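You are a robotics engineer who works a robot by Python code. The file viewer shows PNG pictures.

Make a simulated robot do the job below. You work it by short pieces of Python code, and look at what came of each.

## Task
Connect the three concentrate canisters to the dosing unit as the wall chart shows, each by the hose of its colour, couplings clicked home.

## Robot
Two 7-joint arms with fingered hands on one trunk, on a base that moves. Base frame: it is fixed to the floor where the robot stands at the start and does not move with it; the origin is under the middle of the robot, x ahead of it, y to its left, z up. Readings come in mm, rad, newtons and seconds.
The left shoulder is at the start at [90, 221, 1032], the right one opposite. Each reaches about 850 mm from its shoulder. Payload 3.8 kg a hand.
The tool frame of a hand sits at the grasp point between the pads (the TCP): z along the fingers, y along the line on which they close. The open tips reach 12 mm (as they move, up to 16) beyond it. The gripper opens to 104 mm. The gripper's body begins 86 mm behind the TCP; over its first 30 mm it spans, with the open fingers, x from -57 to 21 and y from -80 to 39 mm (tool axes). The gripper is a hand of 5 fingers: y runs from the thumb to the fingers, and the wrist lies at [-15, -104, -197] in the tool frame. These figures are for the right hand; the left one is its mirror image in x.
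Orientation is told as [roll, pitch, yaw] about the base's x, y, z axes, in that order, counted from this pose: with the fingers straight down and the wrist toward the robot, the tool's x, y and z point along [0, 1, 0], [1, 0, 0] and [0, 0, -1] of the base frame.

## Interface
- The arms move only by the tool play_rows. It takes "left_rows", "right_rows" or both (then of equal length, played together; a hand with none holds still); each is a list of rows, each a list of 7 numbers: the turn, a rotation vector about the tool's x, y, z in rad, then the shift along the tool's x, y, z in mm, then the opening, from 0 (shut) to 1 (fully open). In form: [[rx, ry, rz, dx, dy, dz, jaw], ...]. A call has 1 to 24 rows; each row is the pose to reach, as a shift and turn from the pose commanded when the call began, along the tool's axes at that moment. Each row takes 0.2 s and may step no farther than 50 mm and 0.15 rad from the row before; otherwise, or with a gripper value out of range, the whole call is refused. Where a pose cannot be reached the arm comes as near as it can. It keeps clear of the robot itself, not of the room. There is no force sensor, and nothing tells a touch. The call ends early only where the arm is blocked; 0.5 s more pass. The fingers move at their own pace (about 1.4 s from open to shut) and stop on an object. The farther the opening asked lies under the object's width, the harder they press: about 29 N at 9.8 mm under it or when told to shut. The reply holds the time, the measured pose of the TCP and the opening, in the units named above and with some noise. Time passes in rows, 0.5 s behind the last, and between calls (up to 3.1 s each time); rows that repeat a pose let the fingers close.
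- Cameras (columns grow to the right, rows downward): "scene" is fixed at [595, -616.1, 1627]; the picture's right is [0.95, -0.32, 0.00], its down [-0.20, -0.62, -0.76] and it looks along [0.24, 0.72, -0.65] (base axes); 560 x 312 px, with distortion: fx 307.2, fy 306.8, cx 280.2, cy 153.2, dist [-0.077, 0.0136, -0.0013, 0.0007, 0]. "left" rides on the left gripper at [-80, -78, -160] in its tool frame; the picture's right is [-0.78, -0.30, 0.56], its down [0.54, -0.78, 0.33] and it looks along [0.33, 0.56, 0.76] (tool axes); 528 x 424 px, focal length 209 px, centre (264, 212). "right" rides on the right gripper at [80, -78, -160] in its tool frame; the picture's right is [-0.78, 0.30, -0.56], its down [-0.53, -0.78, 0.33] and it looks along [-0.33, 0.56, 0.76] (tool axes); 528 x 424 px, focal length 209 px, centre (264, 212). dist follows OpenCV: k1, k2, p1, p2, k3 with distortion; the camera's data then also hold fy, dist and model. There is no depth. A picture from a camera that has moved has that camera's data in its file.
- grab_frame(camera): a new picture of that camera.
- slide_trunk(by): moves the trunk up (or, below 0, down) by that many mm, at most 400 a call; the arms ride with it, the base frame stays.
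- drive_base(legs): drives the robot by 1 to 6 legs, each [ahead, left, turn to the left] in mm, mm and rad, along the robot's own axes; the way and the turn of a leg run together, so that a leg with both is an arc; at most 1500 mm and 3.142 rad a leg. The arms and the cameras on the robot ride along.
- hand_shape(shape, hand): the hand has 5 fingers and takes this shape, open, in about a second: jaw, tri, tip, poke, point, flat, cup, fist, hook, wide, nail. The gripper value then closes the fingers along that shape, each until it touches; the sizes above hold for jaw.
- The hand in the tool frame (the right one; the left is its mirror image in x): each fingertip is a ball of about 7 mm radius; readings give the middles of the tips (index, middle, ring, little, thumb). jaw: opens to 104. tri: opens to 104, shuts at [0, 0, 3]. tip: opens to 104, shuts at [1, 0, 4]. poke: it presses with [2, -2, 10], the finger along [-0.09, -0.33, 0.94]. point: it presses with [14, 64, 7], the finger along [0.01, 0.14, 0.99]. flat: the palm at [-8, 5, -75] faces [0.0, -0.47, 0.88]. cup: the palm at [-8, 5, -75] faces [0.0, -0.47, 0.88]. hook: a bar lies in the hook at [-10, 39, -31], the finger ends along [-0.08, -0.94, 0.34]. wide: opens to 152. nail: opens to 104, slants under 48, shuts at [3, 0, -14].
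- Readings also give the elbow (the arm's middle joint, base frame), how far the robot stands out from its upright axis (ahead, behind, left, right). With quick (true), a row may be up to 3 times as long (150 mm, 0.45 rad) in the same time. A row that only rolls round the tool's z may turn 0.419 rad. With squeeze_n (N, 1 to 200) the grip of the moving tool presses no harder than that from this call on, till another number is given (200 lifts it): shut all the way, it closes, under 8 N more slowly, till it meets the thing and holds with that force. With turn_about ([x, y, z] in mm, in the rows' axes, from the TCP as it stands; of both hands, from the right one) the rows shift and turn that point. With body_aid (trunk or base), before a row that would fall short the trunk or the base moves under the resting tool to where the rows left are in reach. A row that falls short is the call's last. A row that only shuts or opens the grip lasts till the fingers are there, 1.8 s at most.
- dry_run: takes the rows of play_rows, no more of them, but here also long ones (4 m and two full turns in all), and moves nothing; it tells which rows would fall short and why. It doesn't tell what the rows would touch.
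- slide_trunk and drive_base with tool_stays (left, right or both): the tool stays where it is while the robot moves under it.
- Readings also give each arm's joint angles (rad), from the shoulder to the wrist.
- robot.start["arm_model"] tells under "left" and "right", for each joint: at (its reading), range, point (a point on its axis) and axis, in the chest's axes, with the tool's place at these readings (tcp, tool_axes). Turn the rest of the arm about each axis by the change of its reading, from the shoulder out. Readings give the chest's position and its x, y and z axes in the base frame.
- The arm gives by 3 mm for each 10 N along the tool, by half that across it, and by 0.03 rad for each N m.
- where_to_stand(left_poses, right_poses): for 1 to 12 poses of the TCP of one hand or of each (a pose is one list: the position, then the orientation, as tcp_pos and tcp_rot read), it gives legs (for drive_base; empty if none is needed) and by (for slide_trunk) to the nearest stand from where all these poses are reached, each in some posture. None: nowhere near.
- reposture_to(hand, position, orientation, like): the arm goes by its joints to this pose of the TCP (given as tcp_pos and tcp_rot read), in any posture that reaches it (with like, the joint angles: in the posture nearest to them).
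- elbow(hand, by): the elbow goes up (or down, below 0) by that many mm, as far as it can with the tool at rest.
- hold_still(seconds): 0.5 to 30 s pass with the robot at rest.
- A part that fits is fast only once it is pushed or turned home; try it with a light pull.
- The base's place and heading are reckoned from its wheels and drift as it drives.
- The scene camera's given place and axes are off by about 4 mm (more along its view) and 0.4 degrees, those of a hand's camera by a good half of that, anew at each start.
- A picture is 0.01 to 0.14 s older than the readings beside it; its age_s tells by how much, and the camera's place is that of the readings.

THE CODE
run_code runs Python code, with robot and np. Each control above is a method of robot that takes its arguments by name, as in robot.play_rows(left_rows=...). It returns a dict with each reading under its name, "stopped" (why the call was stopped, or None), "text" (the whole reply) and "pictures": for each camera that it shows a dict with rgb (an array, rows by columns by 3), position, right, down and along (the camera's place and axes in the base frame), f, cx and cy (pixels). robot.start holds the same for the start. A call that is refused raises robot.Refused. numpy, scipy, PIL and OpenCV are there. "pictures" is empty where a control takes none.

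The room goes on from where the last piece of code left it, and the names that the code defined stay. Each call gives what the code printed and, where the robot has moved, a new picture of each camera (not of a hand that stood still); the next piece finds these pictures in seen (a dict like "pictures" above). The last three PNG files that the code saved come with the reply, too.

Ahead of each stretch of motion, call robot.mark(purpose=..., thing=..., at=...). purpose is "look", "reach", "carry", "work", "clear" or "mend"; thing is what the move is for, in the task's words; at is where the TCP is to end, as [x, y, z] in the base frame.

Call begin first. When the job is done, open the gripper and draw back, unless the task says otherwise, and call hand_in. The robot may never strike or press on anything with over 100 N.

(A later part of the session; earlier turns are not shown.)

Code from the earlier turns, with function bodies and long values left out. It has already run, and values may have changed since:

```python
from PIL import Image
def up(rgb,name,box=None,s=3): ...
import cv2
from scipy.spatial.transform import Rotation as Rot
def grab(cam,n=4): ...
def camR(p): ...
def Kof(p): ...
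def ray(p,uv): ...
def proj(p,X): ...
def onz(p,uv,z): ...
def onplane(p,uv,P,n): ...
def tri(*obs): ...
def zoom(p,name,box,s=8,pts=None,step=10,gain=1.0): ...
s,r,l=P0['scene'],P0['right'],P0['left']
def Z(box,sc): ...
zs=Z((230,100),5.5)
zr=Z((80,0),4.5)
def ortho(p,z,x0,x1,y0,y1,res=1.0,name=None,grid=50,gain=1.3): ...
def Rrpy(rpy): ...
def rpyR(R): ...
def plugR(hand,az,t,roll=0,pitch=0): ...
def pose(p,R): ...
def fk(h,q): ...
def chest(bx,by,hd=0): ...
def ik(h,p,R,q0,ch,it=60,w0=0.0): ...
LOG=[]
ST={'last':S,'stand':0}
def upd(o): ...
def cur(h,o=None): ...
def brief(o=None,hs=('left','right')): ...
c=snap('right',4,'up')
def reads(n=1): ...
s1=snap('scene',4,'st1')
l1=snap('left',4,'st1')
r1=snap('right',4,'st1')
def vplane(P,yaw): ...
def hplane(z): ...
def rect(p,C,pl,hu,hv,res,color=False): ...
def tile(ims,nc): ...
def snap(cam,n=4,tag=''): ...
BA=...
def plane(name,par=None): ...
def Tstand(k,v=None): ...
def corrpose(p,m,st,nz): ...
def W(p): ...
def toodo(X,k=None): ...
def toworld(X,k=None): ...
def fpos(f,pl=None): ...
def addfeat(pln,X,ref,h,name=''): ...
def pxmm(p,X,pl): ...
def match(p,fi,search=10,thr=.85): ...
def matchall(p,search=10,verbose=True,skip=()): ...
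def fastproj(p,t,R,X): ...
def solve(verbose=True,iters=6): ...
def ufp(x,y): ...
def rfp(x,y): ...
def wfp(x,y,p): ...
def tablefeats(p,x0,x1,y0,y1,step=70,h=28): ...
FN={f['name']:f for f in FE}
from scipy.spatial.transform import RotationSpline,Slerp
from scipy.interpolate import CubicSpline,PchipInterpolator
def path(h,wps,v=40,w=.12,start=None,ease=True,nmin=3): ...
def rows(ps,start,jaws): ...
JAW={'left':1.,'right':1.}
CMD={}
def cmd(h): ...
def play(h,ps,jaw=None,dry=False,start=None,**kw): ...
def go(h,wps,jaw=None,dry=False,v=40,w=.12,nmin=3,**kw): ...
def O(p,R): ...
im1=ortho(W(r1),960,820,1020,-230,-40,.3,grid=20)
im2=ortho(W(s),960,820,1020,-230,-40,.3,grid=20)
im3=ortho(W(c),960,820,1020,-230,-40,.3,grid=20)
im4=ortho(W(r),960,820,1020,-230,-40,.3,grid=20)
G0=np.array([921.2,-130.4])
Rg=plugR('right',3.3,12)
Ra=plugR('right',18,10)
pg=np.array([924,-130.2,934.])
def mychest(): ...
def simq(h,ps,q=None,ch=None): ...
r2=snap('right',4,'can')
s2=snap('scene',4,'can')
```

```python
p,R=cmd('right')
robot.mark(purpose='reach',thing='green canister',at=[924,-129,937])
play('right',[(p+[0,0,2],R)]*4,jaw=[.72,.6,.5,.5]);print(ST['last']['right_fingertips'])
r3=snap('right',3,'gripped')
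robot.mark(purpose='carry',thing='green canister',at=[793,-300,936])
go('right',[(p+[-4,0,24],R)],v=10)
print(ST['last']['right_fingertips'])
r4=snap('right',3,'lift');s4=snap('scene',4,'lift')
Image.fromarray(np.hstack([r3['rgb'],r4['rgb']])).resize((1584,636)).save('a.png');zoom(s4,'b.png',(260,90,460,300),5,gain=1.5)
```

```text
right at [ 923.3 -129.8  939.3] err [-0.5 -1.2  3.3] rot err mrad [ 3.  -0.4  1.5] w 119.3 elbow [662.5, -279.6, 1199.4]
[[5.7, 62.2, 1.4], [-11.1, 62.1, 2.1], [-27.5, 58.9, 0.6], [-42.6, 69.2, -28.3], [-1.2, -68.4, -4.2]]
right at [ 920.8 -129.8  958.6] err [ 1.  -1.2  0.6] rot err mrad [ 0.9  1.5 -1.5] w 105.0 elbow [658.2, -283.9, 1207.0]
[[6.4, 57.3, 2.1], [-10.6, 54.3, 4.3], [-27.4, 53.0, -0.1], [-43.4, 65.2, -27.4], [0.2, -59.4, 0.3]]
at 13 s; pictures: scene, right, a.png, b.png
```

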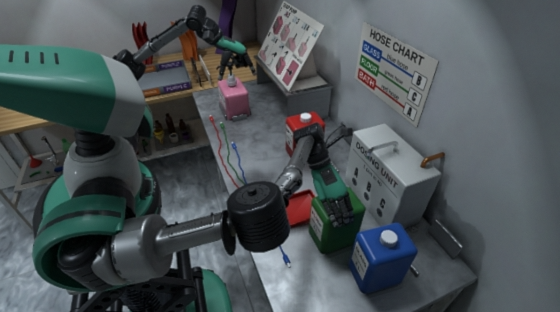

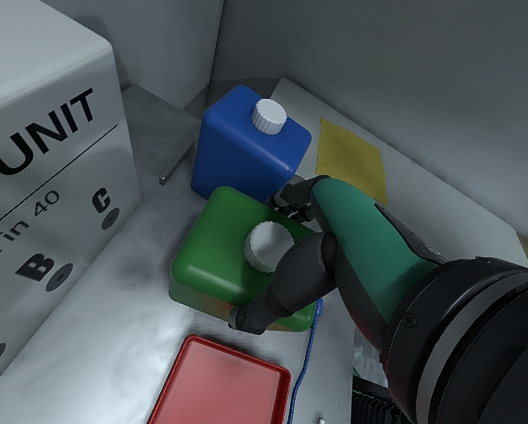

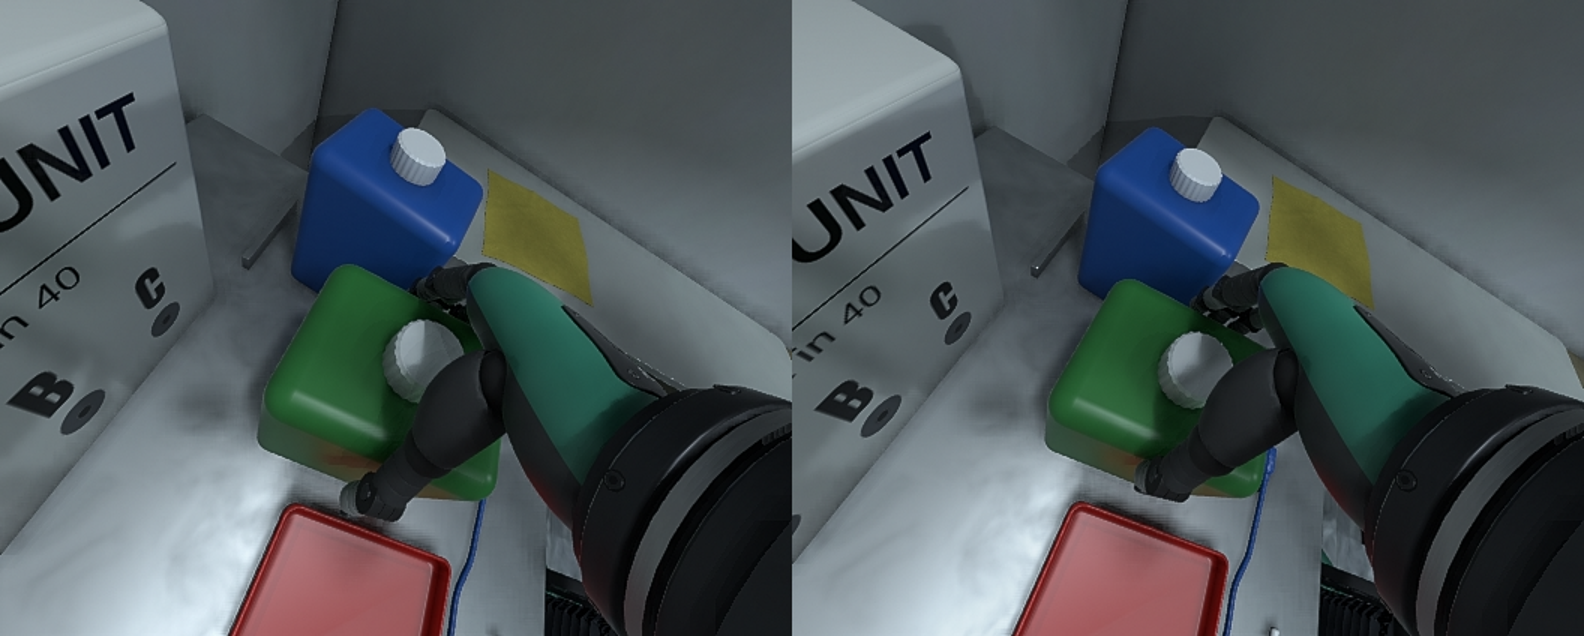

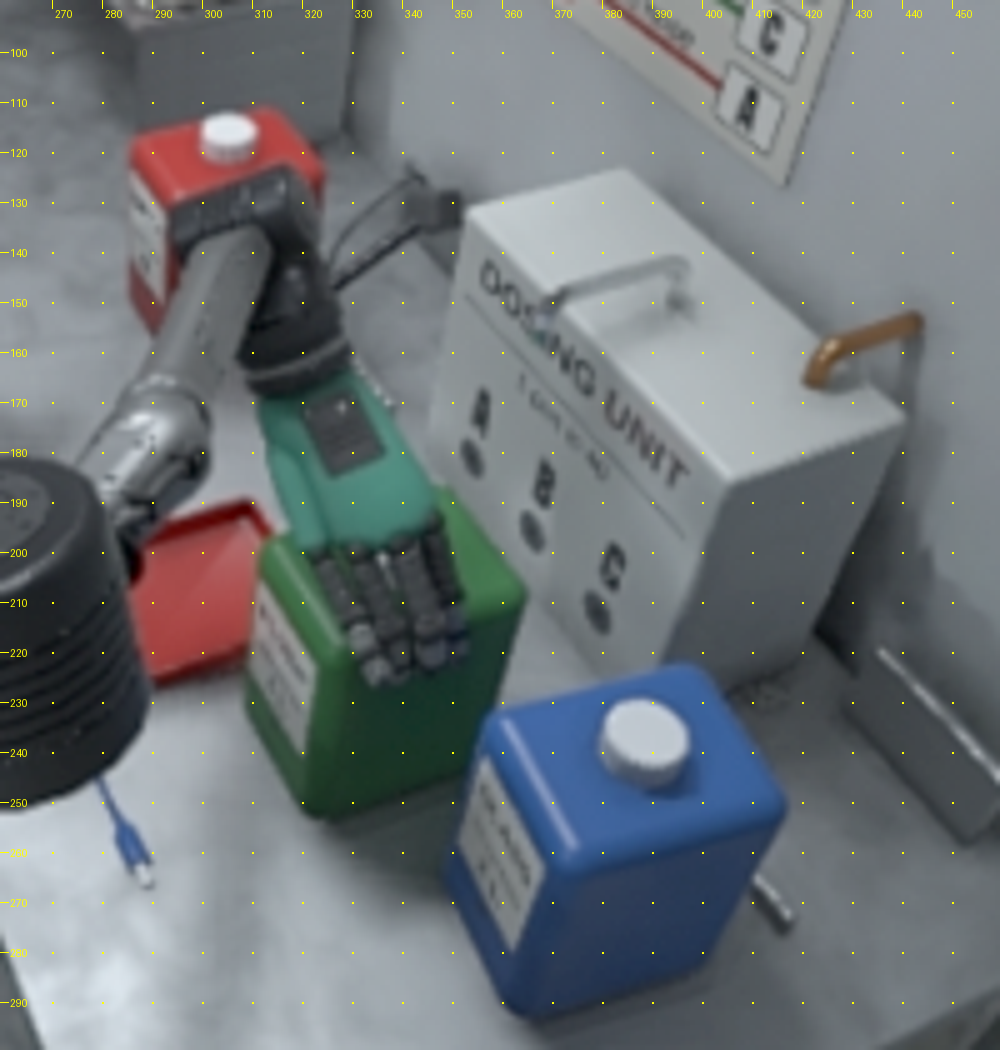

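```python
robot.mark(purpose='mend',thing='green canister',at=[923,-129,984])
Rg=plugR('right',3.3,5)
p,R=cmd('right')
pc,Rc=O([G0[0]+2,G0[1],984],Rg)
play('right',[(p,R),(p+[1,0,8],R)]+path('right',[(pc,Rc)],v=12,start=(p+[1,0,8],R)),jaw=[.78,.78,.78,.78,.7,.6][:2+len(path('right',[(pc,Rc)],v=12,start=(p+[1,0,8],R)))])
print(ST['last']['right_fingertips'])
def grip(h,j,**kw):
    o=upd(robot.play_rows(**{h+'_rows':[[0,0,0,0,0,0,j]]},**kw));JAW[h]=j
    print(h,'w',o[h+'_gripper_width'],'tips',o[h+'_fingertips'],'err',cur(h)[0]-cmd(h)[0],'t',o['time_s']);return o
grip('right',0)
r5=snap('right',3,'cap');s5=snap('scene',4,'cap')
zoom(r5,'a.png',(140,130,380,360),4,gain=1.4,step=20);zoom(s5,'b.png',(260,90,460,300),5,gain=1.5)
```

```text
right at [ 922.9 -128.5  984.7] err [-0.1  0.3  0.7] rot err mrad [-4.   0.   2.5] w 92.1 elbow [661.6, -265.2, 1216.1]
[[6.2, 52.4, 3.8], [-10.6, 52.8, 4.9], [-26.9, 54.1, -0.4], [-43.2, 53.6, -17.9], [0.2, -56.1, 2.3]]
right w 30.8 tips [[6.0, 20.9, 3.7], [-11.2, 21.9, 4.1], [-27.9, 15.9, 0.1], [-42.7, 17.4, -12.0], [-0.4, -25.7, 2.4]] err [ 1.4 -0.1  0.8] t 18.7
at 19 s; pictures: scene, right, a.png, b.png
```

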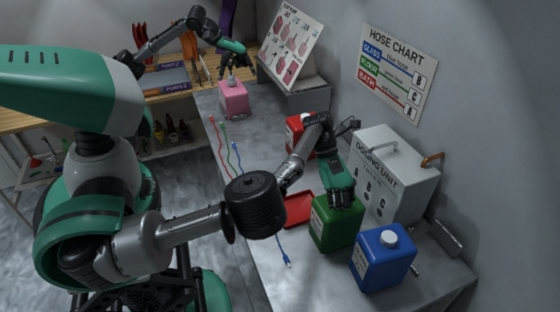

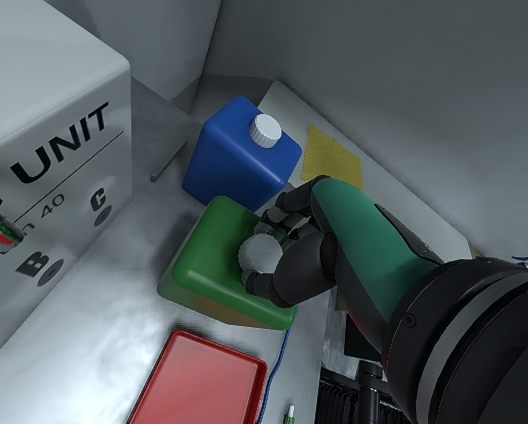

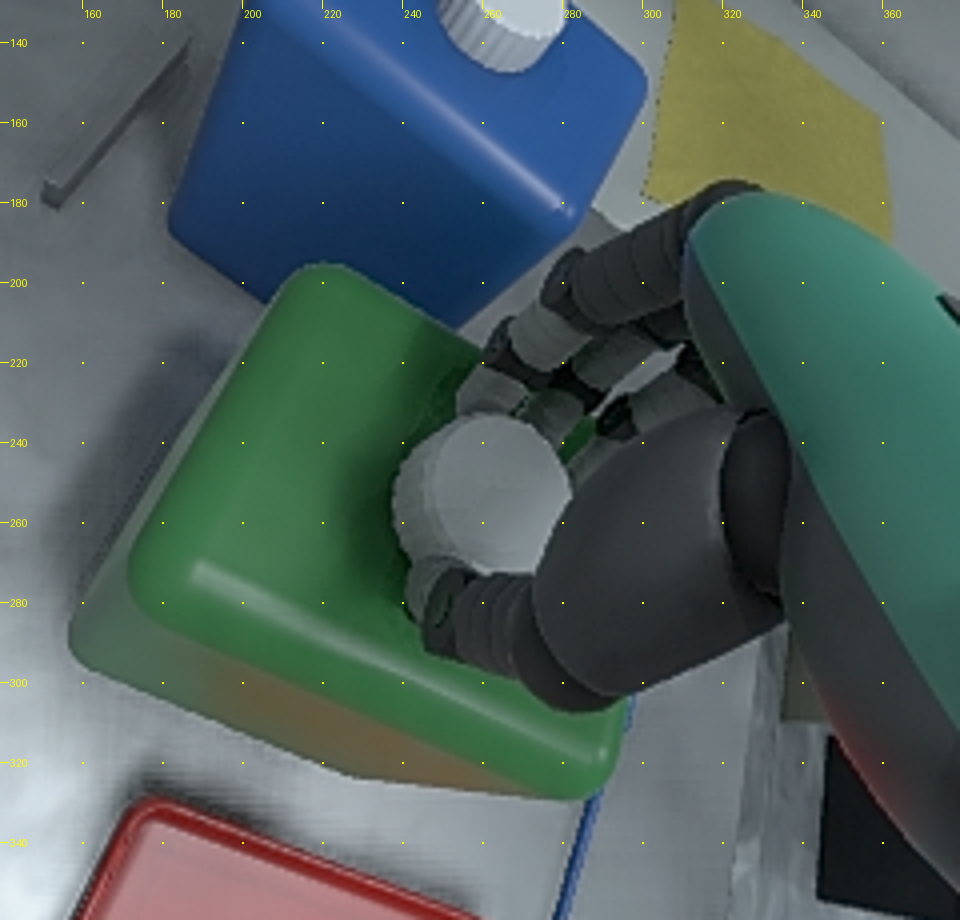

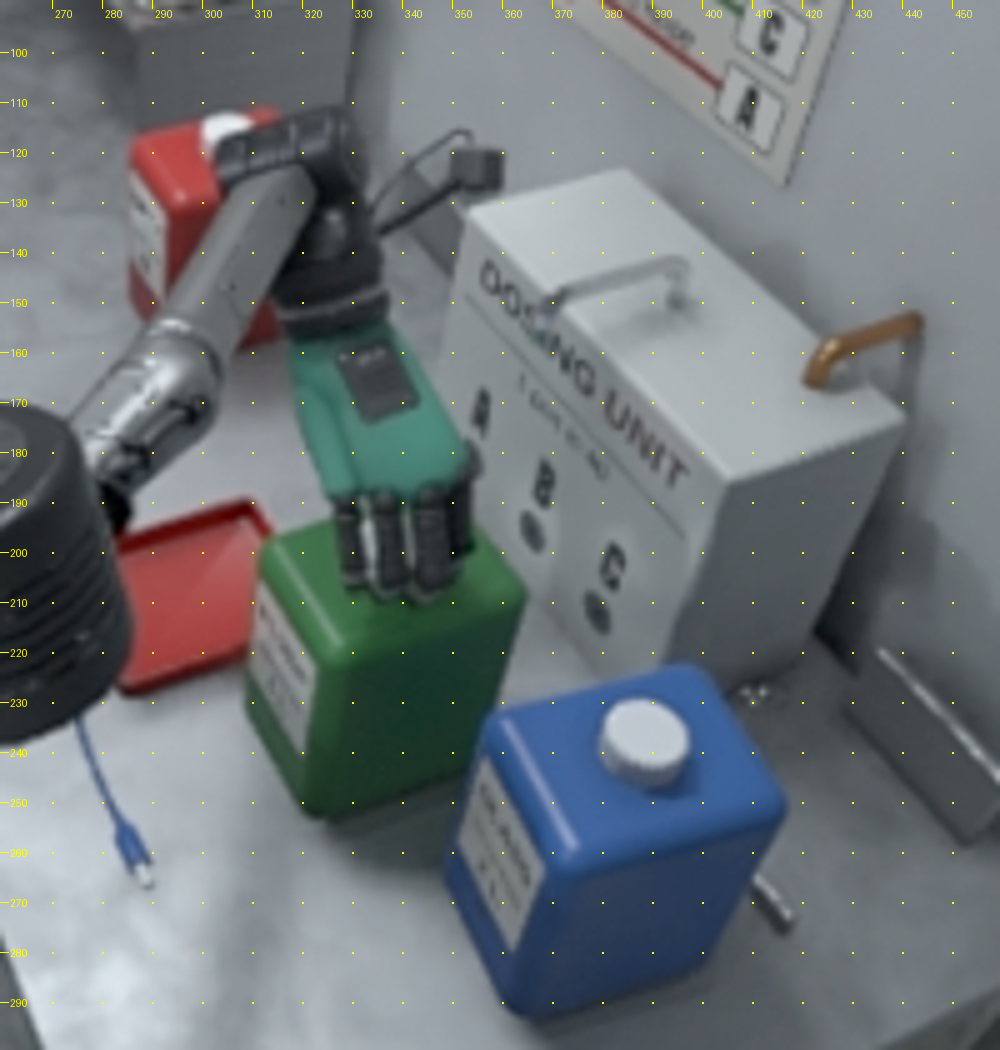

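```python
robot.mark(purpose='mend',thing='green canister',at=[923,-129,977])
p,R=cmd('right')
play('right',[(p,R),(p,R),(p+[0,0,-4],R),(p+[0,0,-7],R)],jaw=[.34]*4)
grip('right',0)
r5=snap('right',3,'cap')
robot.mark(purpose='carry',thing='green canister',at=[793,-300,977])
p,R=cmd('right')
go('right',[(p+[-3,0,18],R)],v=6)
print(ST['last']['right_fingertips'])
r6=snap('right',3,'caplift');s6=snap('scene',4,'caplift')
Image.fromarray(np.hstack([r5['rgb'][130:360,140:380],r6['rgb'][130:360,140:380]])).resize((1440,690),Image.BICUBIC).save('a.png');zoom(s6,'b.png',(260,90,460,300),5,gain=1.5)
```

```text
right at [ 925.1 -130.2  981.9] err [ 2.1 -1.4  4.9] rot err mrad [-11.9  -2.4   2.5] w 50.8 elbow [660.7, -263.9, 1211.2]
right w 41.4 tips [[6.0, 23.9, 4.1], [-11.1, 29.9, 4.6], [-27.5, 24.8, 0.0], [-43.3, 28.6, -12.5], [0.4, -30.2, 2.9]] err [ 0.9 -2.2  5.3] t 21.5
right at [ 921.  -130.7  996.7] err [ 1.  -1.9  1.7] rot err mrad [-5.9 -2.1  2.5] w 22.2 elbow [658.3, -264.7, 1219.1]
[[4.2, 8.0, 1.3], [-10.9, 16.1, 1.8], [-27.8, 16.4, 0.5], [-42.9, 18.2, -11.7], [0.4, 0.4, -5.7]]
at 23 s; pictures: scene, right, a.png, b.png
```

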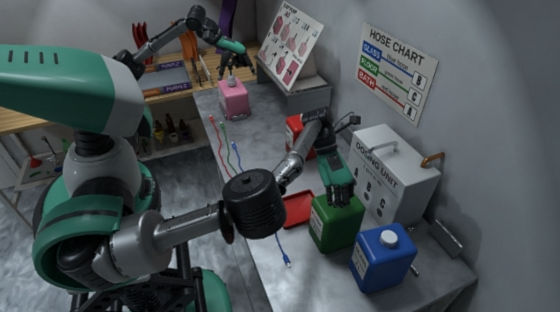

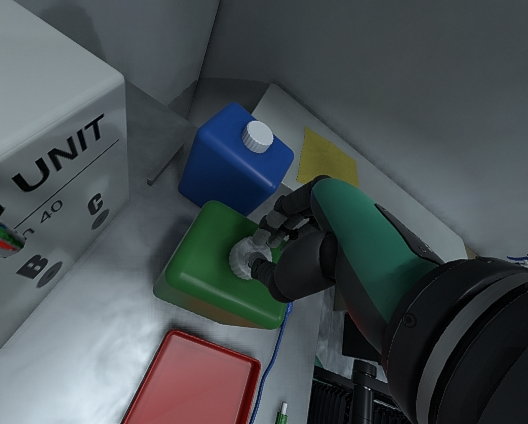

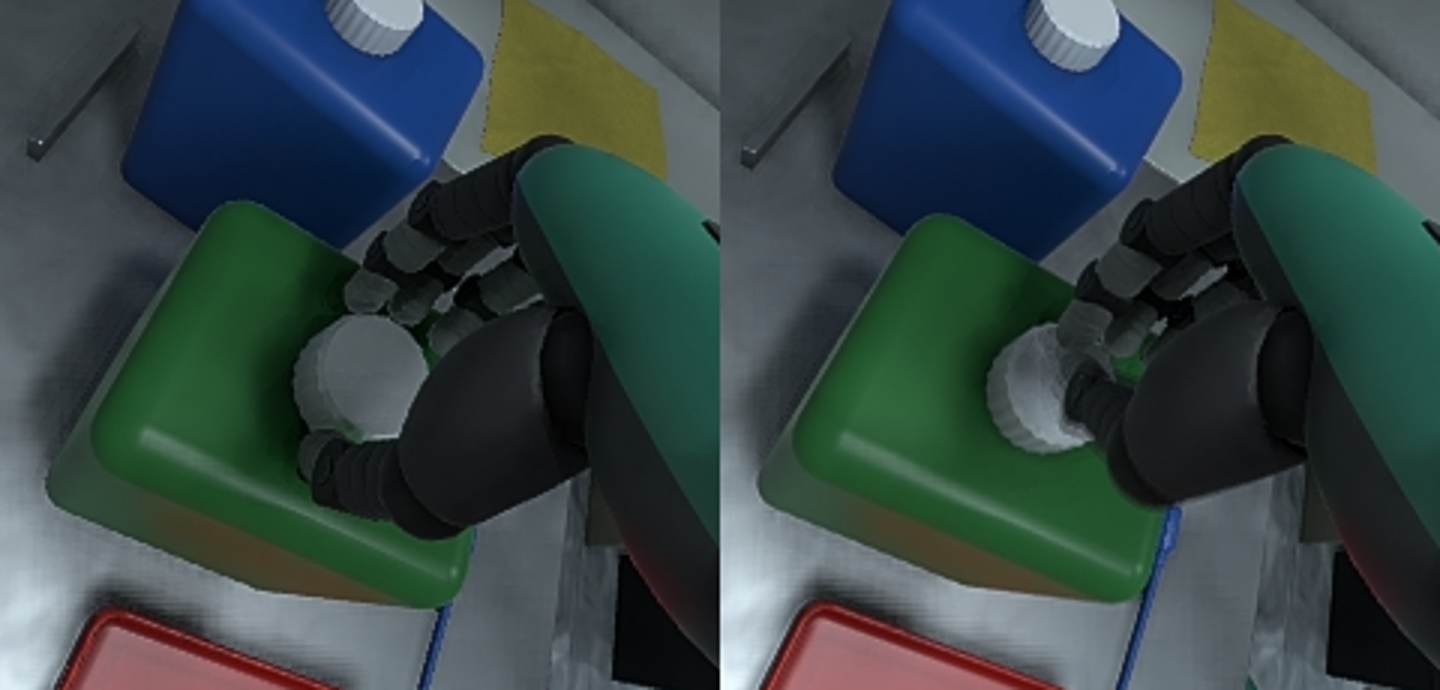

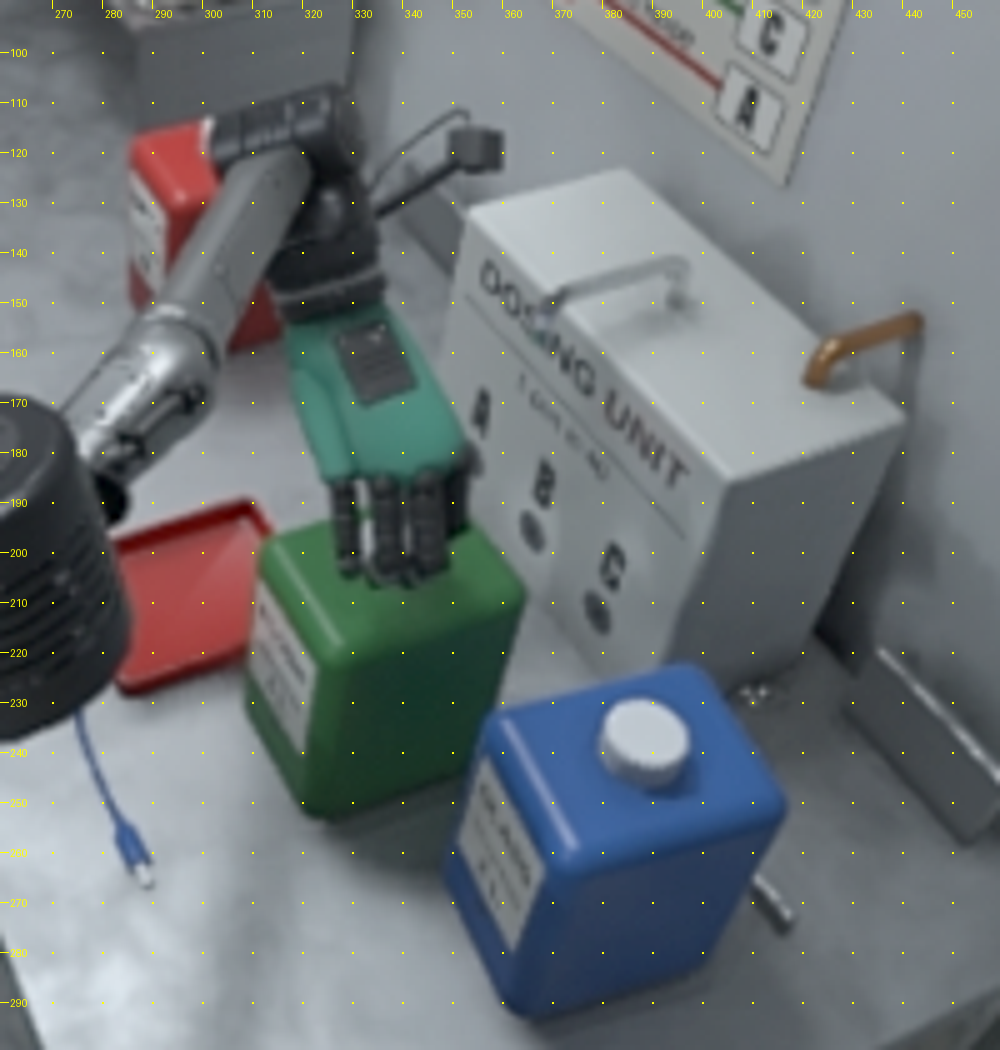

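```python
def shift(a,b,box):
    A=a['rgb'].astype(np.float32);B=b['rgb'].astype(np.float32)
    f=lambda I:cv2.GaussianBlur(np.log(I.mean(2)+10),(0,0),.8)[box[1]:box[3],box[0]:box[2]].copy()
    M=np.eye(2,3,dtype=np.float32);cc,M=cv2.findTransformECC(f(A),f(B),M,cv2.MOTION_TRANSLATION,(3,100,1e-6),None,1);return np.round(M[:,2],2).tolist(),round(cc,3)
for p in(s1,s2,s4,s5,s6): print(p['tag'],shift(s,p,(305,212,335,258)),shift(s,p,(346,240,372,290)))
for p in LOG[9:]:
    if p['cam']=='right': matchall(p,10)
solve(False)
for p in LOG[9:]:
    if p['cam']=='right': matchall(p,5,False)
solve(9)
for n in('A','B','C','redsock'):print(n,fpos(FN[n]))
print('green cap',*tri((W(s),zs(601,538)),(W(r),zr(1148,598)),(W(r1),(585/2.5-.5,745/2.5-.5))))
ims=[np.array(ortho(W(p),960,840,1010,-220,-50,.4,grid=20)) for p in(r1,r2,r3,r4,r5,r6)]
Image.fromarray(tile(ims,3)).save('a.png')
```

```text
st1 ([0.10999999940395355, 0.03999999910593033], 0.98) ([-0.10000000149011612, -0.03999999910593033], 0.928)
can ([0.20000000298023224, 0.7300000190734863], 0.931) ([0.12999999523162842, -0.07999999821186066], 0.934)
lift ([0.25999999046325684, 0.7099999785423279], 0.933) ([0.10999999940395355, -0.1899999976158142], 0.92)
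cap ([0.05999999865889549, 0.15000000596046448], 0.967) ([0.10000000149011612, -0.23000000417232513], 0.927)
caplift ([0.019999999552965164, 0.11999999731779099], 0.971) ([0.12999999523162842, -0.1599999964237213], 0.93)
9 right can {'unit': 3}
11 right gripped {'unit': 3}
12 right lift {'unit': 4}
14 right cap {'unit': 4}
16 right cap {'unit': 4}
17 right caplift {'unit': 1}
('m', 'left') [-0.2 -0.6  1.1 -1.5  2.9 -3.3] +- [1.3 1.2 1.3 2.  1.8 2. ]
('m', 'right') [-0.4  0.4 -2.8  0.2  0.2  0.2] +- [0.9 0.7 1.1 1.7 1.6 2. ]
('m', 'scene') [-3.6 -0.2  1.9  2.6 -4.4  2.3] +- [2.1 2.2 2.  1.8 2.  2.2]
('s', 1) [-1.  -1.9  2.4] +- [1.2 1.  2.2]
('p', 'unit') [3.65, 11.59] +- [0.2, 1.57]
('p', 'red') [2.03, 5.23] +- [1.95, 1.56]
('p', 'table') [797.72] +- [1.91]
('p', 'wall') [3.66, 4.23] +- [0.37, 2.49]
6 scene st1 30 med px 0.08 [0. 0. 0. 0. 0. 0.]
7 left st1 26 med px 0.07 [-0.   0.1  0.   0.1  0.4  0.1]
8 right st1 14 med px 0.05 [-0.2 -0.  -0.2  0.2  0.5 -0.1]
9 right can 3 med px 0.07 [-0.3  0.7 -0.9 -0.1  0.9  1.2]
11 right gripped 3 med px 0.13 [ 0.3 -0.4 -0.1 -0.2 -1.6 -1.7]
12 right lift 4 med px 0.07 [-0.7  0.3 -0.3  0.5  1.9  1.2]
14 right cap 4 med px 0.12 [-0.1 -0.5  0.5 -0.2  0.9 -0.3]
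16 right cap 4 med px 0.13 [-0.1 -0.1  0.4  0.1  0.9  0.1]
17 right caplift 4 med px 0.09 [ 1.1 -0.   0.4 -0.5 -1.6 -0.9]
A [1073.8   25.8  847.8]
B [1078.6  -48.7  847.4]
C [1083.3 -123.1  848.4]
redsock [916.7 275.7 847.4]
green cap [ 918.5 -129.3  985.8] [[-0.0, 0.1], [0.1, -0.1], [-0.1, -0.0]]
at 23 s; pictures: a.png
```

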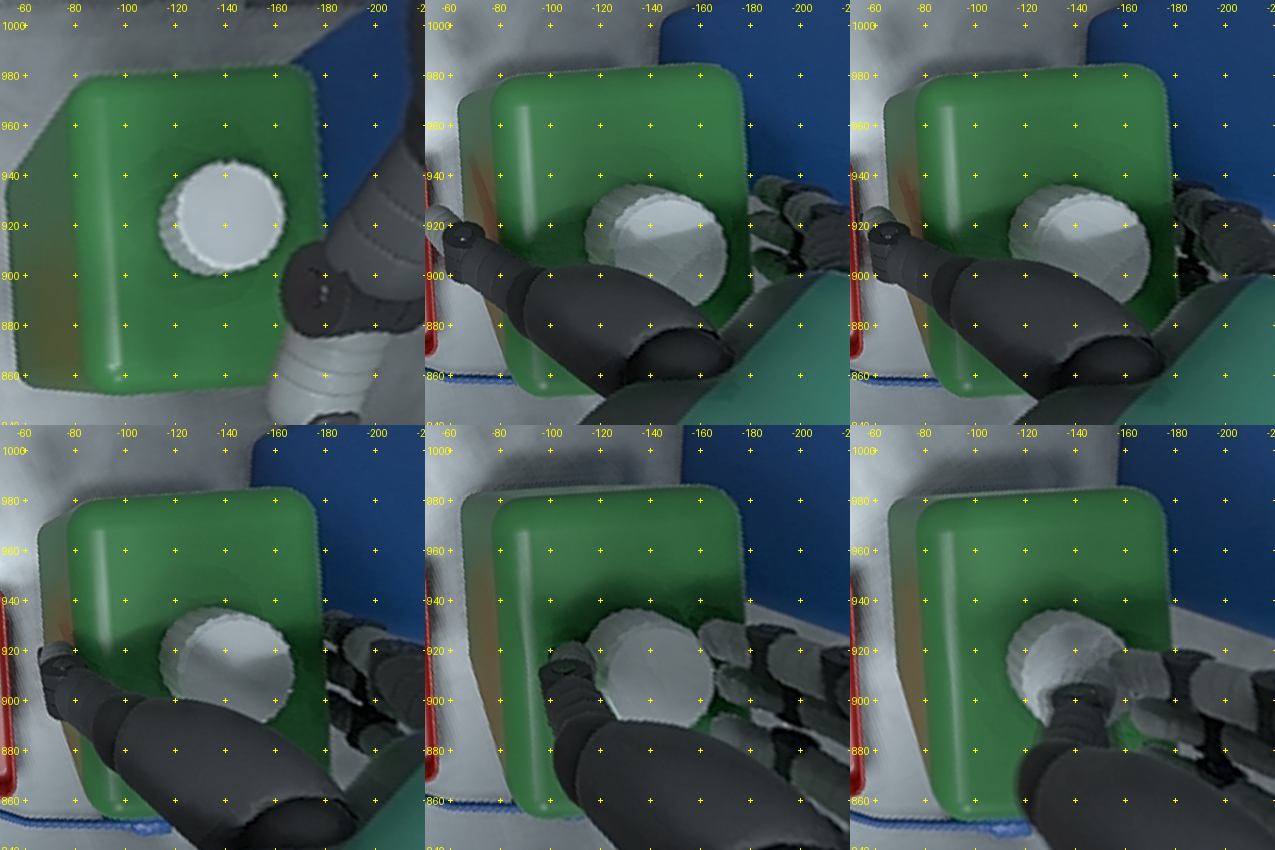

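```python
robot.mark(purpose='mend',thing='green canister',at=[921,-128,983])
G0=np.array([918.5,-129.3]);Rg=plugR('right',3.3,0)
pc,Rc=O([G0[0]+1.5,G0[1]+.5,982.3],Rg)
p,R=cmd('right')
ps=[(p+[0,0,2],R),(p+[0,0,2],R),(p+[0,0,1],R)]+path('right',[(pc,Rc)],v=8,start=(p+[0,0,1],R))
play('right',ps,jaw=[.38]*len(ps))
grip('right',0)
r5=snap('right',3,'cap')
zoom(r5,'a.png',(140,130,380,360),4,gain=1.4,step=20)
```

```text
right at [ 921.6 -128.3  981.9] err [ 0.9 -1.4 -0.4] rot err mrad [-0.8 -4.1  2.6] w 56.8 elbow [662.3, -249.1, 1210.6]
right w 28.3 tips [[6.0, 22.9, 4.2], [-11.0, 22.9, 4.3], [-28.1, 16.3, 0.2], [-43.2, 19.5, -12.6], [0.9, -24.4, 3.0]] err [0.5 0.6 0.9] t 26.9
at 27 s; pictures: scene, right, a.png
```

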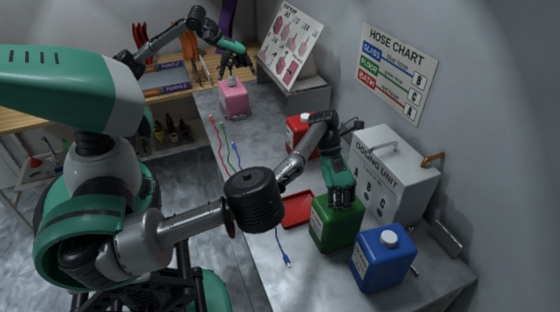

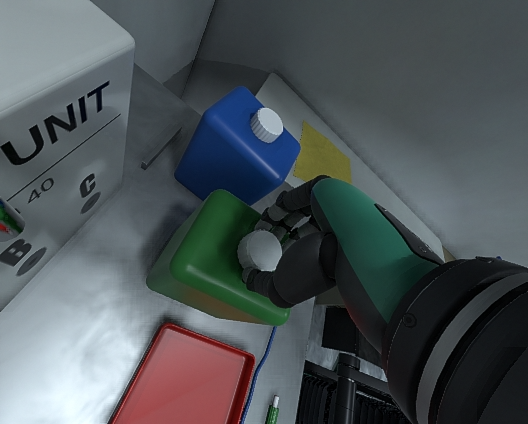

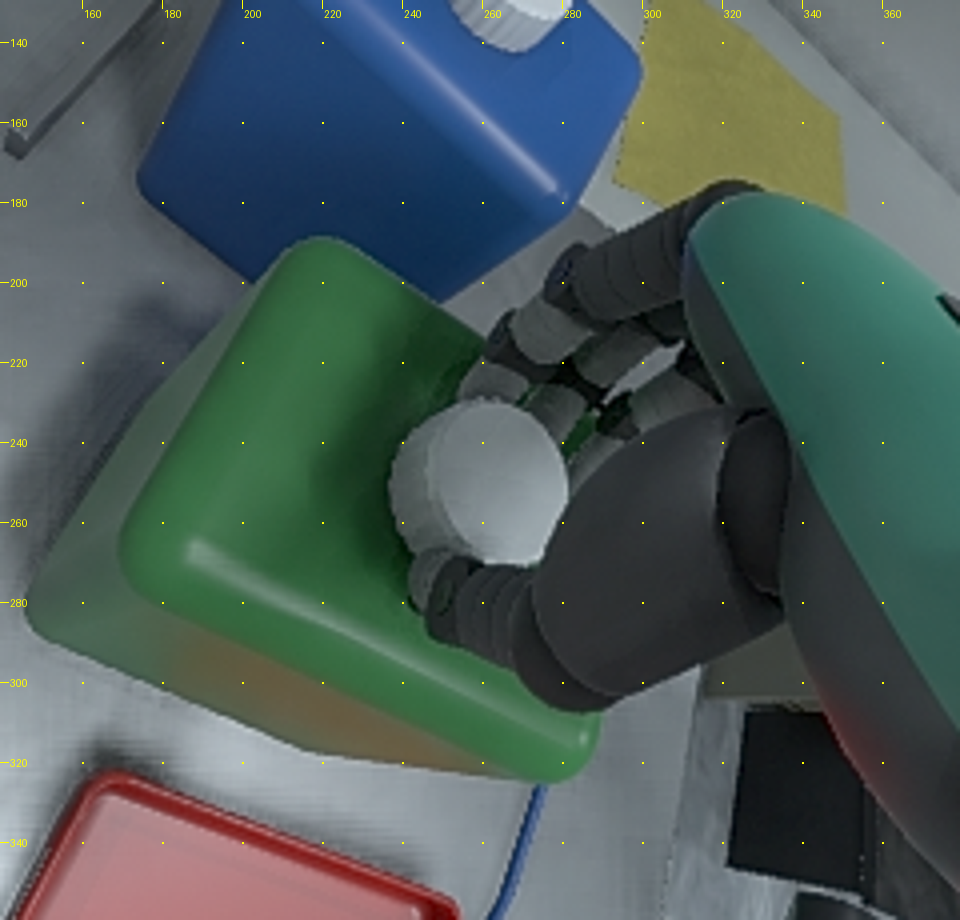

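```python
robot.mark(purpose='carry',thing='green canister',at=[828,-290,983])
p,R=cmd('right')
go('right',[(p+[0,0,11],R)],v=2.5)
print(ST['last']['right_fingertips'])
r6=snap('right',3,'caplift');s6=snap('scene',4,'caplift')
print(shift(s5,s6,(305,225,335,258)),shift(r5,r6,(165,235,235,300)))
Image.fromarray(np.hstack([r5['rgb'][130:360,140:380],r6['rgb'][130:360,140:380]])).resize((1440,690),Image.BICUBIC).save('a.png')
```

```text
right at [ 923.4 -128.6  986.6] err [ 2.7 -1.7 -6.7] rot err mrad [-0.5  9.   2.6] w 23.6 elbow [661.5, -250.6, 1212.4]
[[6.8, 23.1, 5.4], [-10.4, 23.0, 5.6], [-27.6, 15.0, -0.2], [-42.8, 18.7, -12.1], [0.9, -24.4, 3.0]]
([1.409999966621399, 0.1899999976158142], 0.913) ([-1.1200000047683716, 0.6700000166893005], 0.952)
at 29 s; pictures: scene, right, a.png
```

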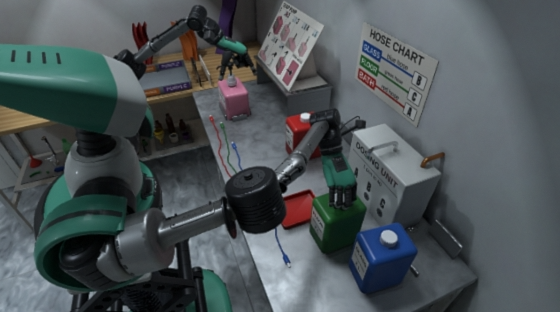

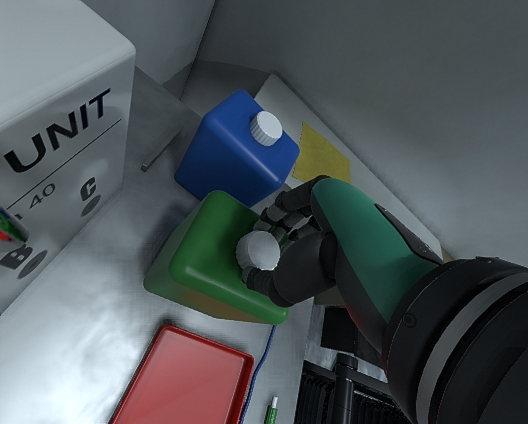

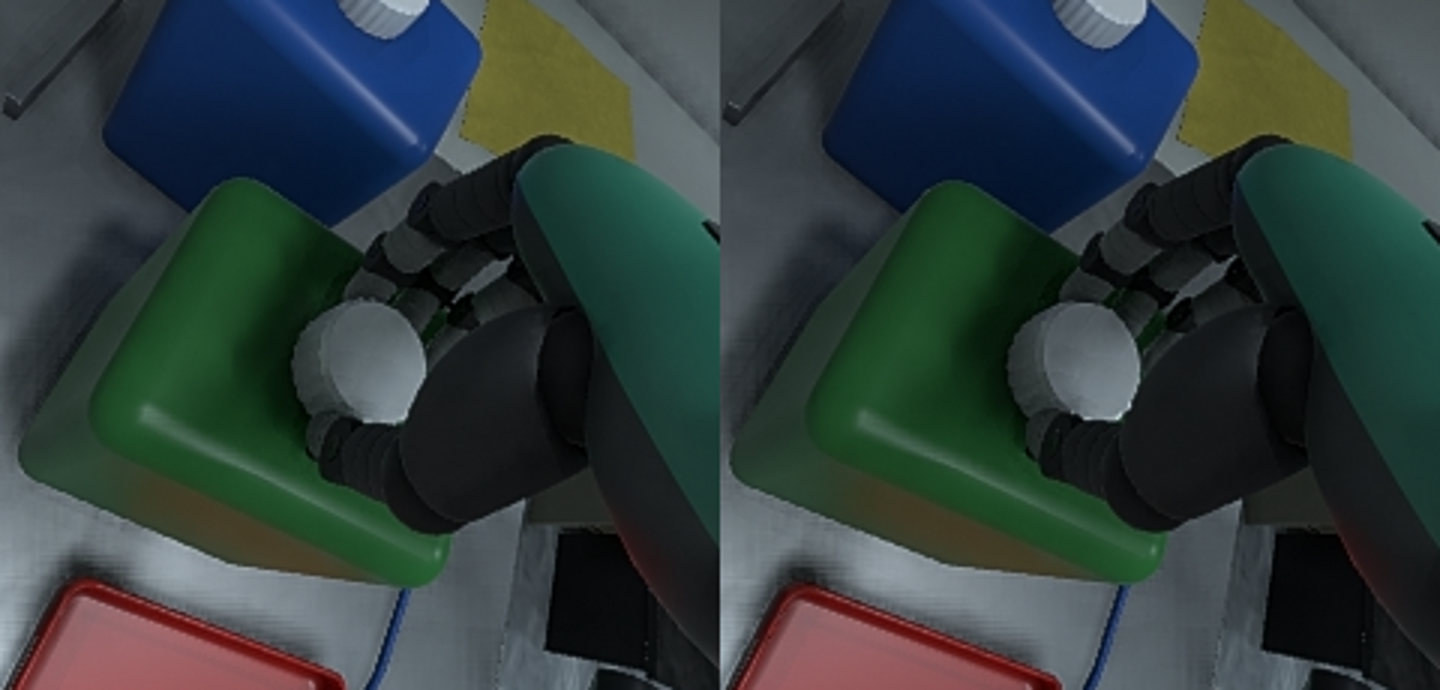

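```python
p,R=cmd('right')
robot.mark(purpose='carry',thing='green canister',at=[822,-292,983])
go('right',[(p+[-25,-4,16],R),(p+[-88,-25,20],R),(p+[-101,-90,20],R),(p+[-102,-160,12],R),(p+[-102,-165,-10],R)],v=18)
print(ST['last']['right_fingertips'])
r7=snap('right',3,'aside');s7=snap('scene',4,'aside')
zoom(s7,'b.png',(240,150,460,312),5,gain=1.5)
```

```text
right at [ 823.3 -293.   987.3] err [ 4.6 -1.1  4. ] rot err mrad [-1.2  3.9  2.6] w 23.6 elbow [579.0, -418.4, 1275.2]
[[6.8, 23.1, 5.4], [-10.4, 23.0, 5.6], [-27.6, 15.0, -0.2], [-42.8, 18.7, -12.1], [2.0, -23.0, 2.8]]
at 32 s; pictures: scene, right, b.png
```

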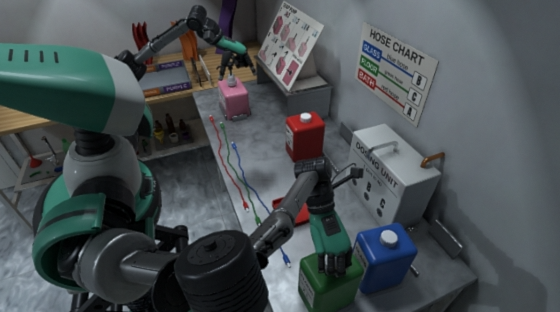

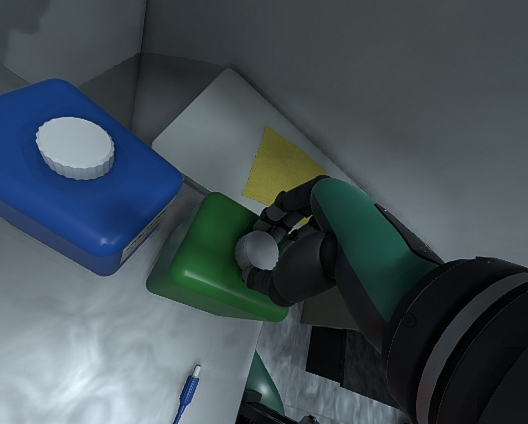

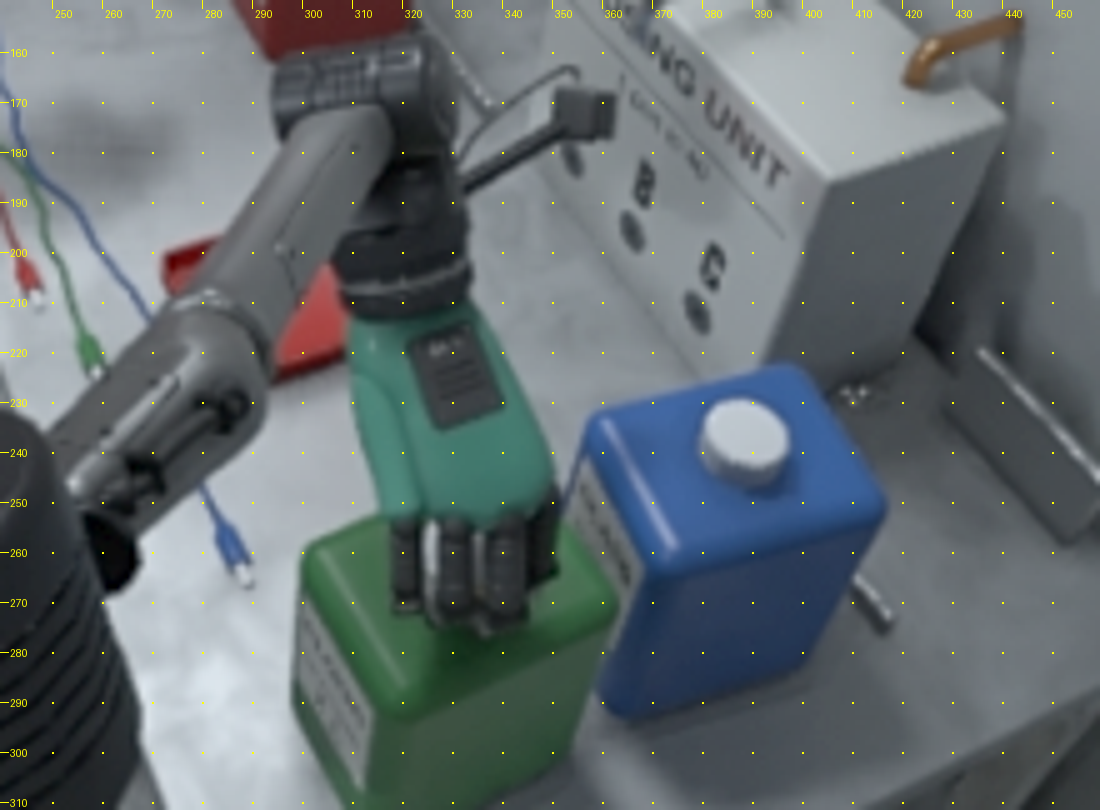

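```python
p,R=cmd('right')
robot.mark(purpose='clear',thing='green canister',at=[790,-250,1060])
p2=p+[2,0,3]
ps=[(p2,R),(p2,R)]+path('right',[(p2+[0,2,30],R),(p2+[-25,35,75],plugR('right',15,12))],v=30,start=(p2,R))
play('right',ps,jaw=[.4]*len(ps))
r8=snap('right',3,'left can');s8=snap('scene',4,'aside2')
matchall(r8,8);solve(False)
ZT=BA['planes']['table']['z'];print(ZT)
ims=[np.array(ortho(W(p),ZT+7.5,630,760,380,710,.25,grid=10)) for p in(l1,LOG[4])]
Image.fromarray(tile(ims,1)).save('a.png')
brief()
```

```text
right at [ 796.9 -258.1 1062.8] err [ 1.2 -1.2  1.5] rot err mrad [-0.6 -1.8  1. ] w 60.7 elbow [541.0, -445.3, 1295.2]
24 right left can {}
797.7241509441116
left [753.8, 350.1, 1157.9] [-0.002, -0.003, -0.005] w 98.4 elbow [396.3, 491.4, 1183.3] q [0.588, 1.588, 0.147, 2.039, 1.571, -1.524, 0.471]
right [796.9, -258.1, 1062.8] [0.211, -0.001, -1.308] w 60.7 elbow [541.0, -445.3, 1295.2] q [2.452, 0.836, -2.108, 2.093, -1.695, 1.756, -0.688]
base [328.0, -21.7, -0.008] chest [333.2, -23.9, 1165.8] [0.992, -0.0027, -0.1265] out [498.0, 335.0, 577.0, 494.0] t 34.3
at 34 s; pictures: scene, right, a.png
```

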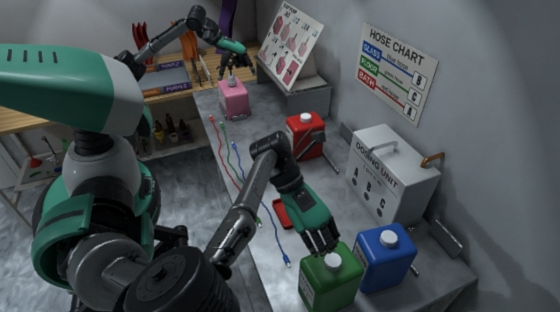

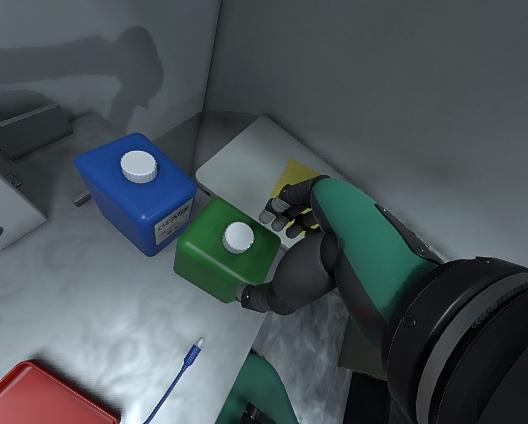

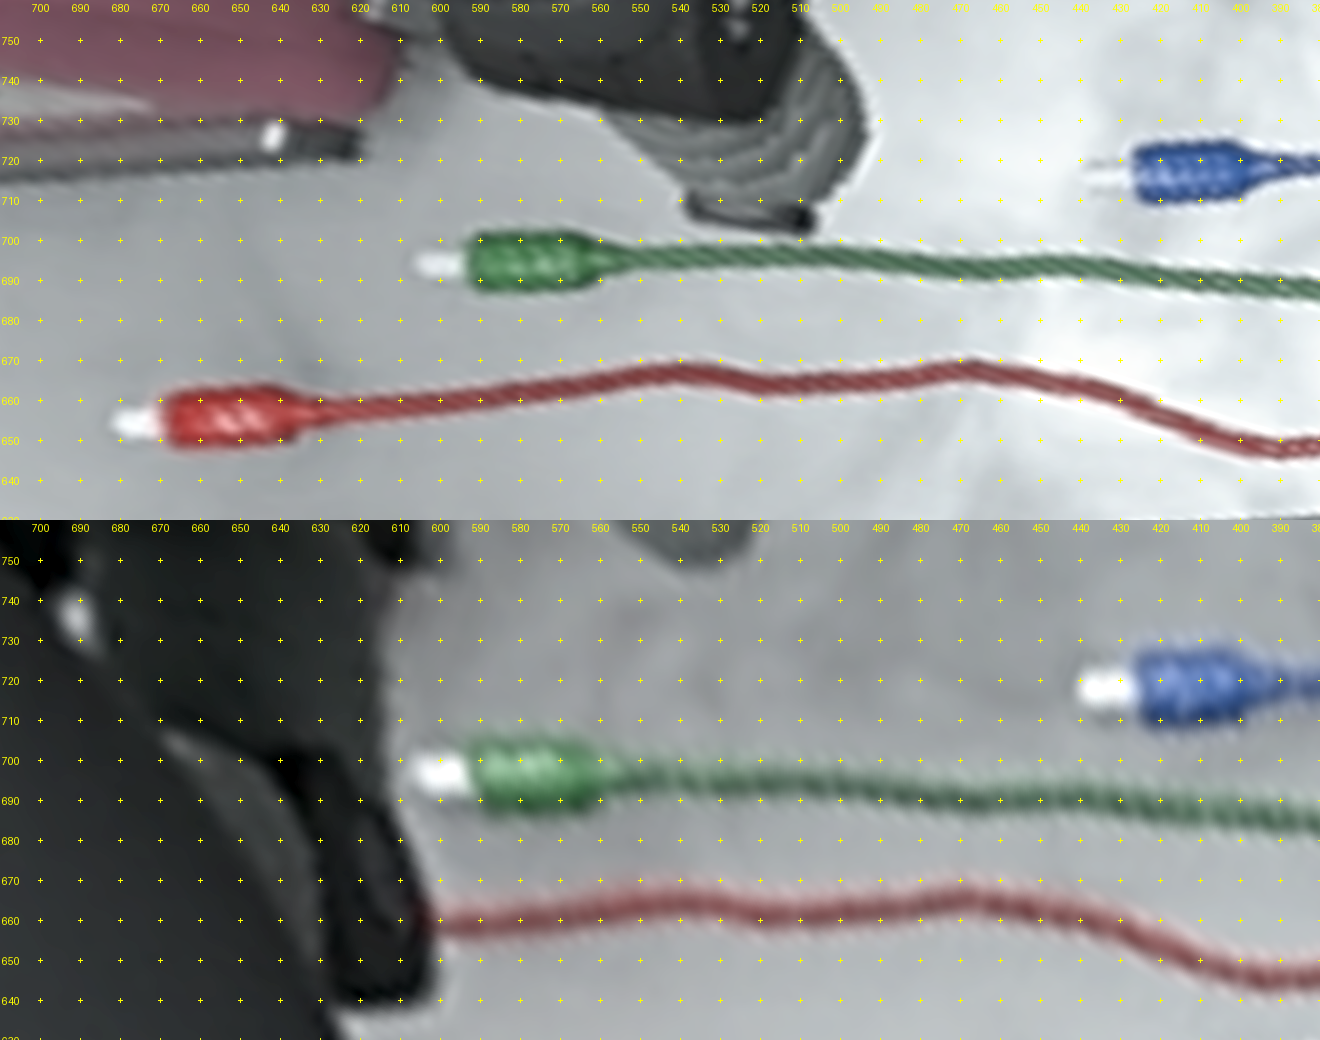

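```python
def basepose():
    o=ST['last'];C=np.array(o['chest position']);b=o['robot x, y, heading'];return np.array(b)
def tohere(p,R,cand):
    b=basepose();Rb=Rot.from_euler('z',b[2]).as_matrix();Rc=Rot.from_euler('z',np.radians(cand[2])).as_matrix()
    return Rb@Rc.T@(np.array(p,float)-[cand[0],cand[1],0])+[b[0],b[1],0],Rb@Rc.T@R
T=35
def seqR(pick,sock,roll):
    Rp=plugR('right',93.6,T);Ri=plugR('right',3.65,T,roll)
    return [(np.array(pick)+[0,0,90],Rp),(np.array(pick),Rp),(np.array(pick)+[20,-20,100],Rp),(np.array([870,120,930]),plugR('right',25,T,roll/2)),(np.array(sock)+[-70,-4,15],Ri),(np.array(sock)+[-12,0,3],Ri)]
SK={n:fpos(FN[n]) for n in 'ABC'}
def test(h,seq,cand,show=False):
    wp=[tohere(p,R,cand) for p,R in seq]
    o=robot.dry_run(**{h+'_rows':rows(wp,cmd(h),[.3]*len(wp))});print(cand,o['text'].split('\n')[0][:330])
    if show:
        b=basepose();Rb=Rot.from_euler('z',b[2]).as_matrix();Rc=Rot.from_euler('z',np.radians(cand[2])).as_matrix()
        q=None;st=cmd(h)
        for w_ in wp:
            res=simq(h,path(h,[w_],start=st),q);q,e,er,el=res[-1];st=w_
            print('   ',np.round(q,2).tolist(),round(e,1),round(er,2),Rc@Rb.T@(el-[b[0],b[1],0])+[cand[0],cand[1],0])
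for cand in[(290,150,35),(300,250,30),(260,200,40),(300,120,45),(330,300,20)]:
    for nm,pick,so,ro in[('b',(717,411,810),'B',0),('g',(695,578,810),'C',28),('r',(655,654,810),'A',10)]:
        print(nm,end=' ');test('right',seqR(pick,SK[so],ro),cand,show=(cand[0]==290))
```

```text
b (290, 150, 35) every row is in reach
    [2.01, 0.58, -2.22, 2.15, -2.59, 1.11, -0.38] 0.0 0.0 [ 740.9   23.7 1222.4]
    [1.79, 0.49, -2.3, 2.0, -2.82, 1.09, -0.24] 0.0 0.0 [ 743.2   51.3 1166.6]
    [2.07, 0.67, -2.27, 2.19, -2.59, 1.05, -0.42] 0.0 0.0 [ 740.4   -5.5 1231.5]
    [2.2, 1.16, -2.38, 2.27, -2.33, 1.71, -0.04] 0.0 0.0 [ 711.  -143.2 1207.6]
    [2.11, 1.3, -2.48, 1.73, -2.37, 1.42, -0.15] 0.0 0.0 [ 693.7 -177.2 1177.3]
    [1.98, 1.12, -2.45, 1.43, -2.24, 1.25, -0.2] 0.0 0.0 [ 720.9 -130.5 1179.5]
g (290, 150, 35) every row is in reach
    [1.89, 0.06, -2.1, 1.54, -2.33, 1.03, -0.49] 0.0 0.0 [ 688.2  167.2 1203.1]
    [1.71, -0.01, -2.19, 1.39, -2.49, 0.97, -0.38] 0.0 0.0 [ 677.5  184.9 1147.2]
    [1.94, 0.15, -2.12, 1.61, -2.33, 1.01, -0.5] 0.0 0.0 [ 700.4  145.8 1215.1]
    [2.29, 1.36, -2.39, 2.3, -2.29, 1.53, -0.11] 0.0 0.0 [ 683.3 -189.5 1188.8]
    [2.35, 1.83, -2.41, 1.68, -2.23, 1.11, -0.59] 0.0 0.0 [ 597.3 -258.5 1110.3]
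    [2.24, 1.5, -2.53, 1.38, -1.98, 0.87, -0.56] 0.1 0.0 [ 659.1 -218.  1159.3]
r (290, 150, 35) every row is in reach
    [1.82, -0.22, -2.07, 1.17, -2.21, 1.02, -0.6] 0.0 0.0 [ 631.6  227.4 1180.3]
    [1.62, -0.3, -2.19, 0.99, -2.32, 0.92, -0.52] 0.0 0.0 [ 611.4  239.1 1122.6]
    [1.87, -0.13, -2.08, 1.28, -2.21, 1.01, -0.58] 0.0 0.0 [ 651.2  209.5 1195.2]
    [2.35, 1.18, -2.51, 2.28, -2.28, 1.6, -0.02] 0.0 0.0 [ 702.5 -153.9 1219.4]
    [2.15, 1.16, -2.51, 1.73, -2.19, 1.32, -0.02] 0.0 0.0 [ 712.  -144.5 1196.8]
    [2.01, 1.01, -2.46, 1.43, -2.08, 1.18, -0.11] 0.0 0.0 [ 731.2 -102.1 1192.1]
b (300, 250, 30) right hand would fall short: row 2, 3, 4 (row 2: joint 3, 5 at its end (1 is at the shoulder); short by 46.0 mm and 0.0 rad; another posture of the arm reaches the last pose; with body_aid the robot looks for a place from which the rows are in reach)
g (300, 250, 30) every row is in reach
r (300, 250, 30) every row is in reach
b (260, 200, 40) right hand would fall short: row 2 (row 2: joint 3, 5 at its end (1 is at the shoulder); short by 24.0 mm and 0.017 rad; another posture of the arm reaches the last pose; with body_aid the robot looks for a place from which the rows are in reach)
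g (260, 200, 40) every row is in reach
r (260, 200, 40) every row is in reach
b (300, 120, 45) every row is in reach
g (300, 120, 45) every row is in reach
r (300, 120, 45) every row is in reach
b (330, 300, 20) right hand would fall short: row 2, 3, 4 (row 2: joint 5 at its end (1 is at the shoulder); short by 68.0 mm and 0.0 rad; another posture of the arm reaches the last pose; with body_aid the robot looks for a place from which the rows are in reach)
g (330, 300, 20) every row is in reach
r (330, 300, 20) every row is in reach
at 34 s; pictures: scene
```

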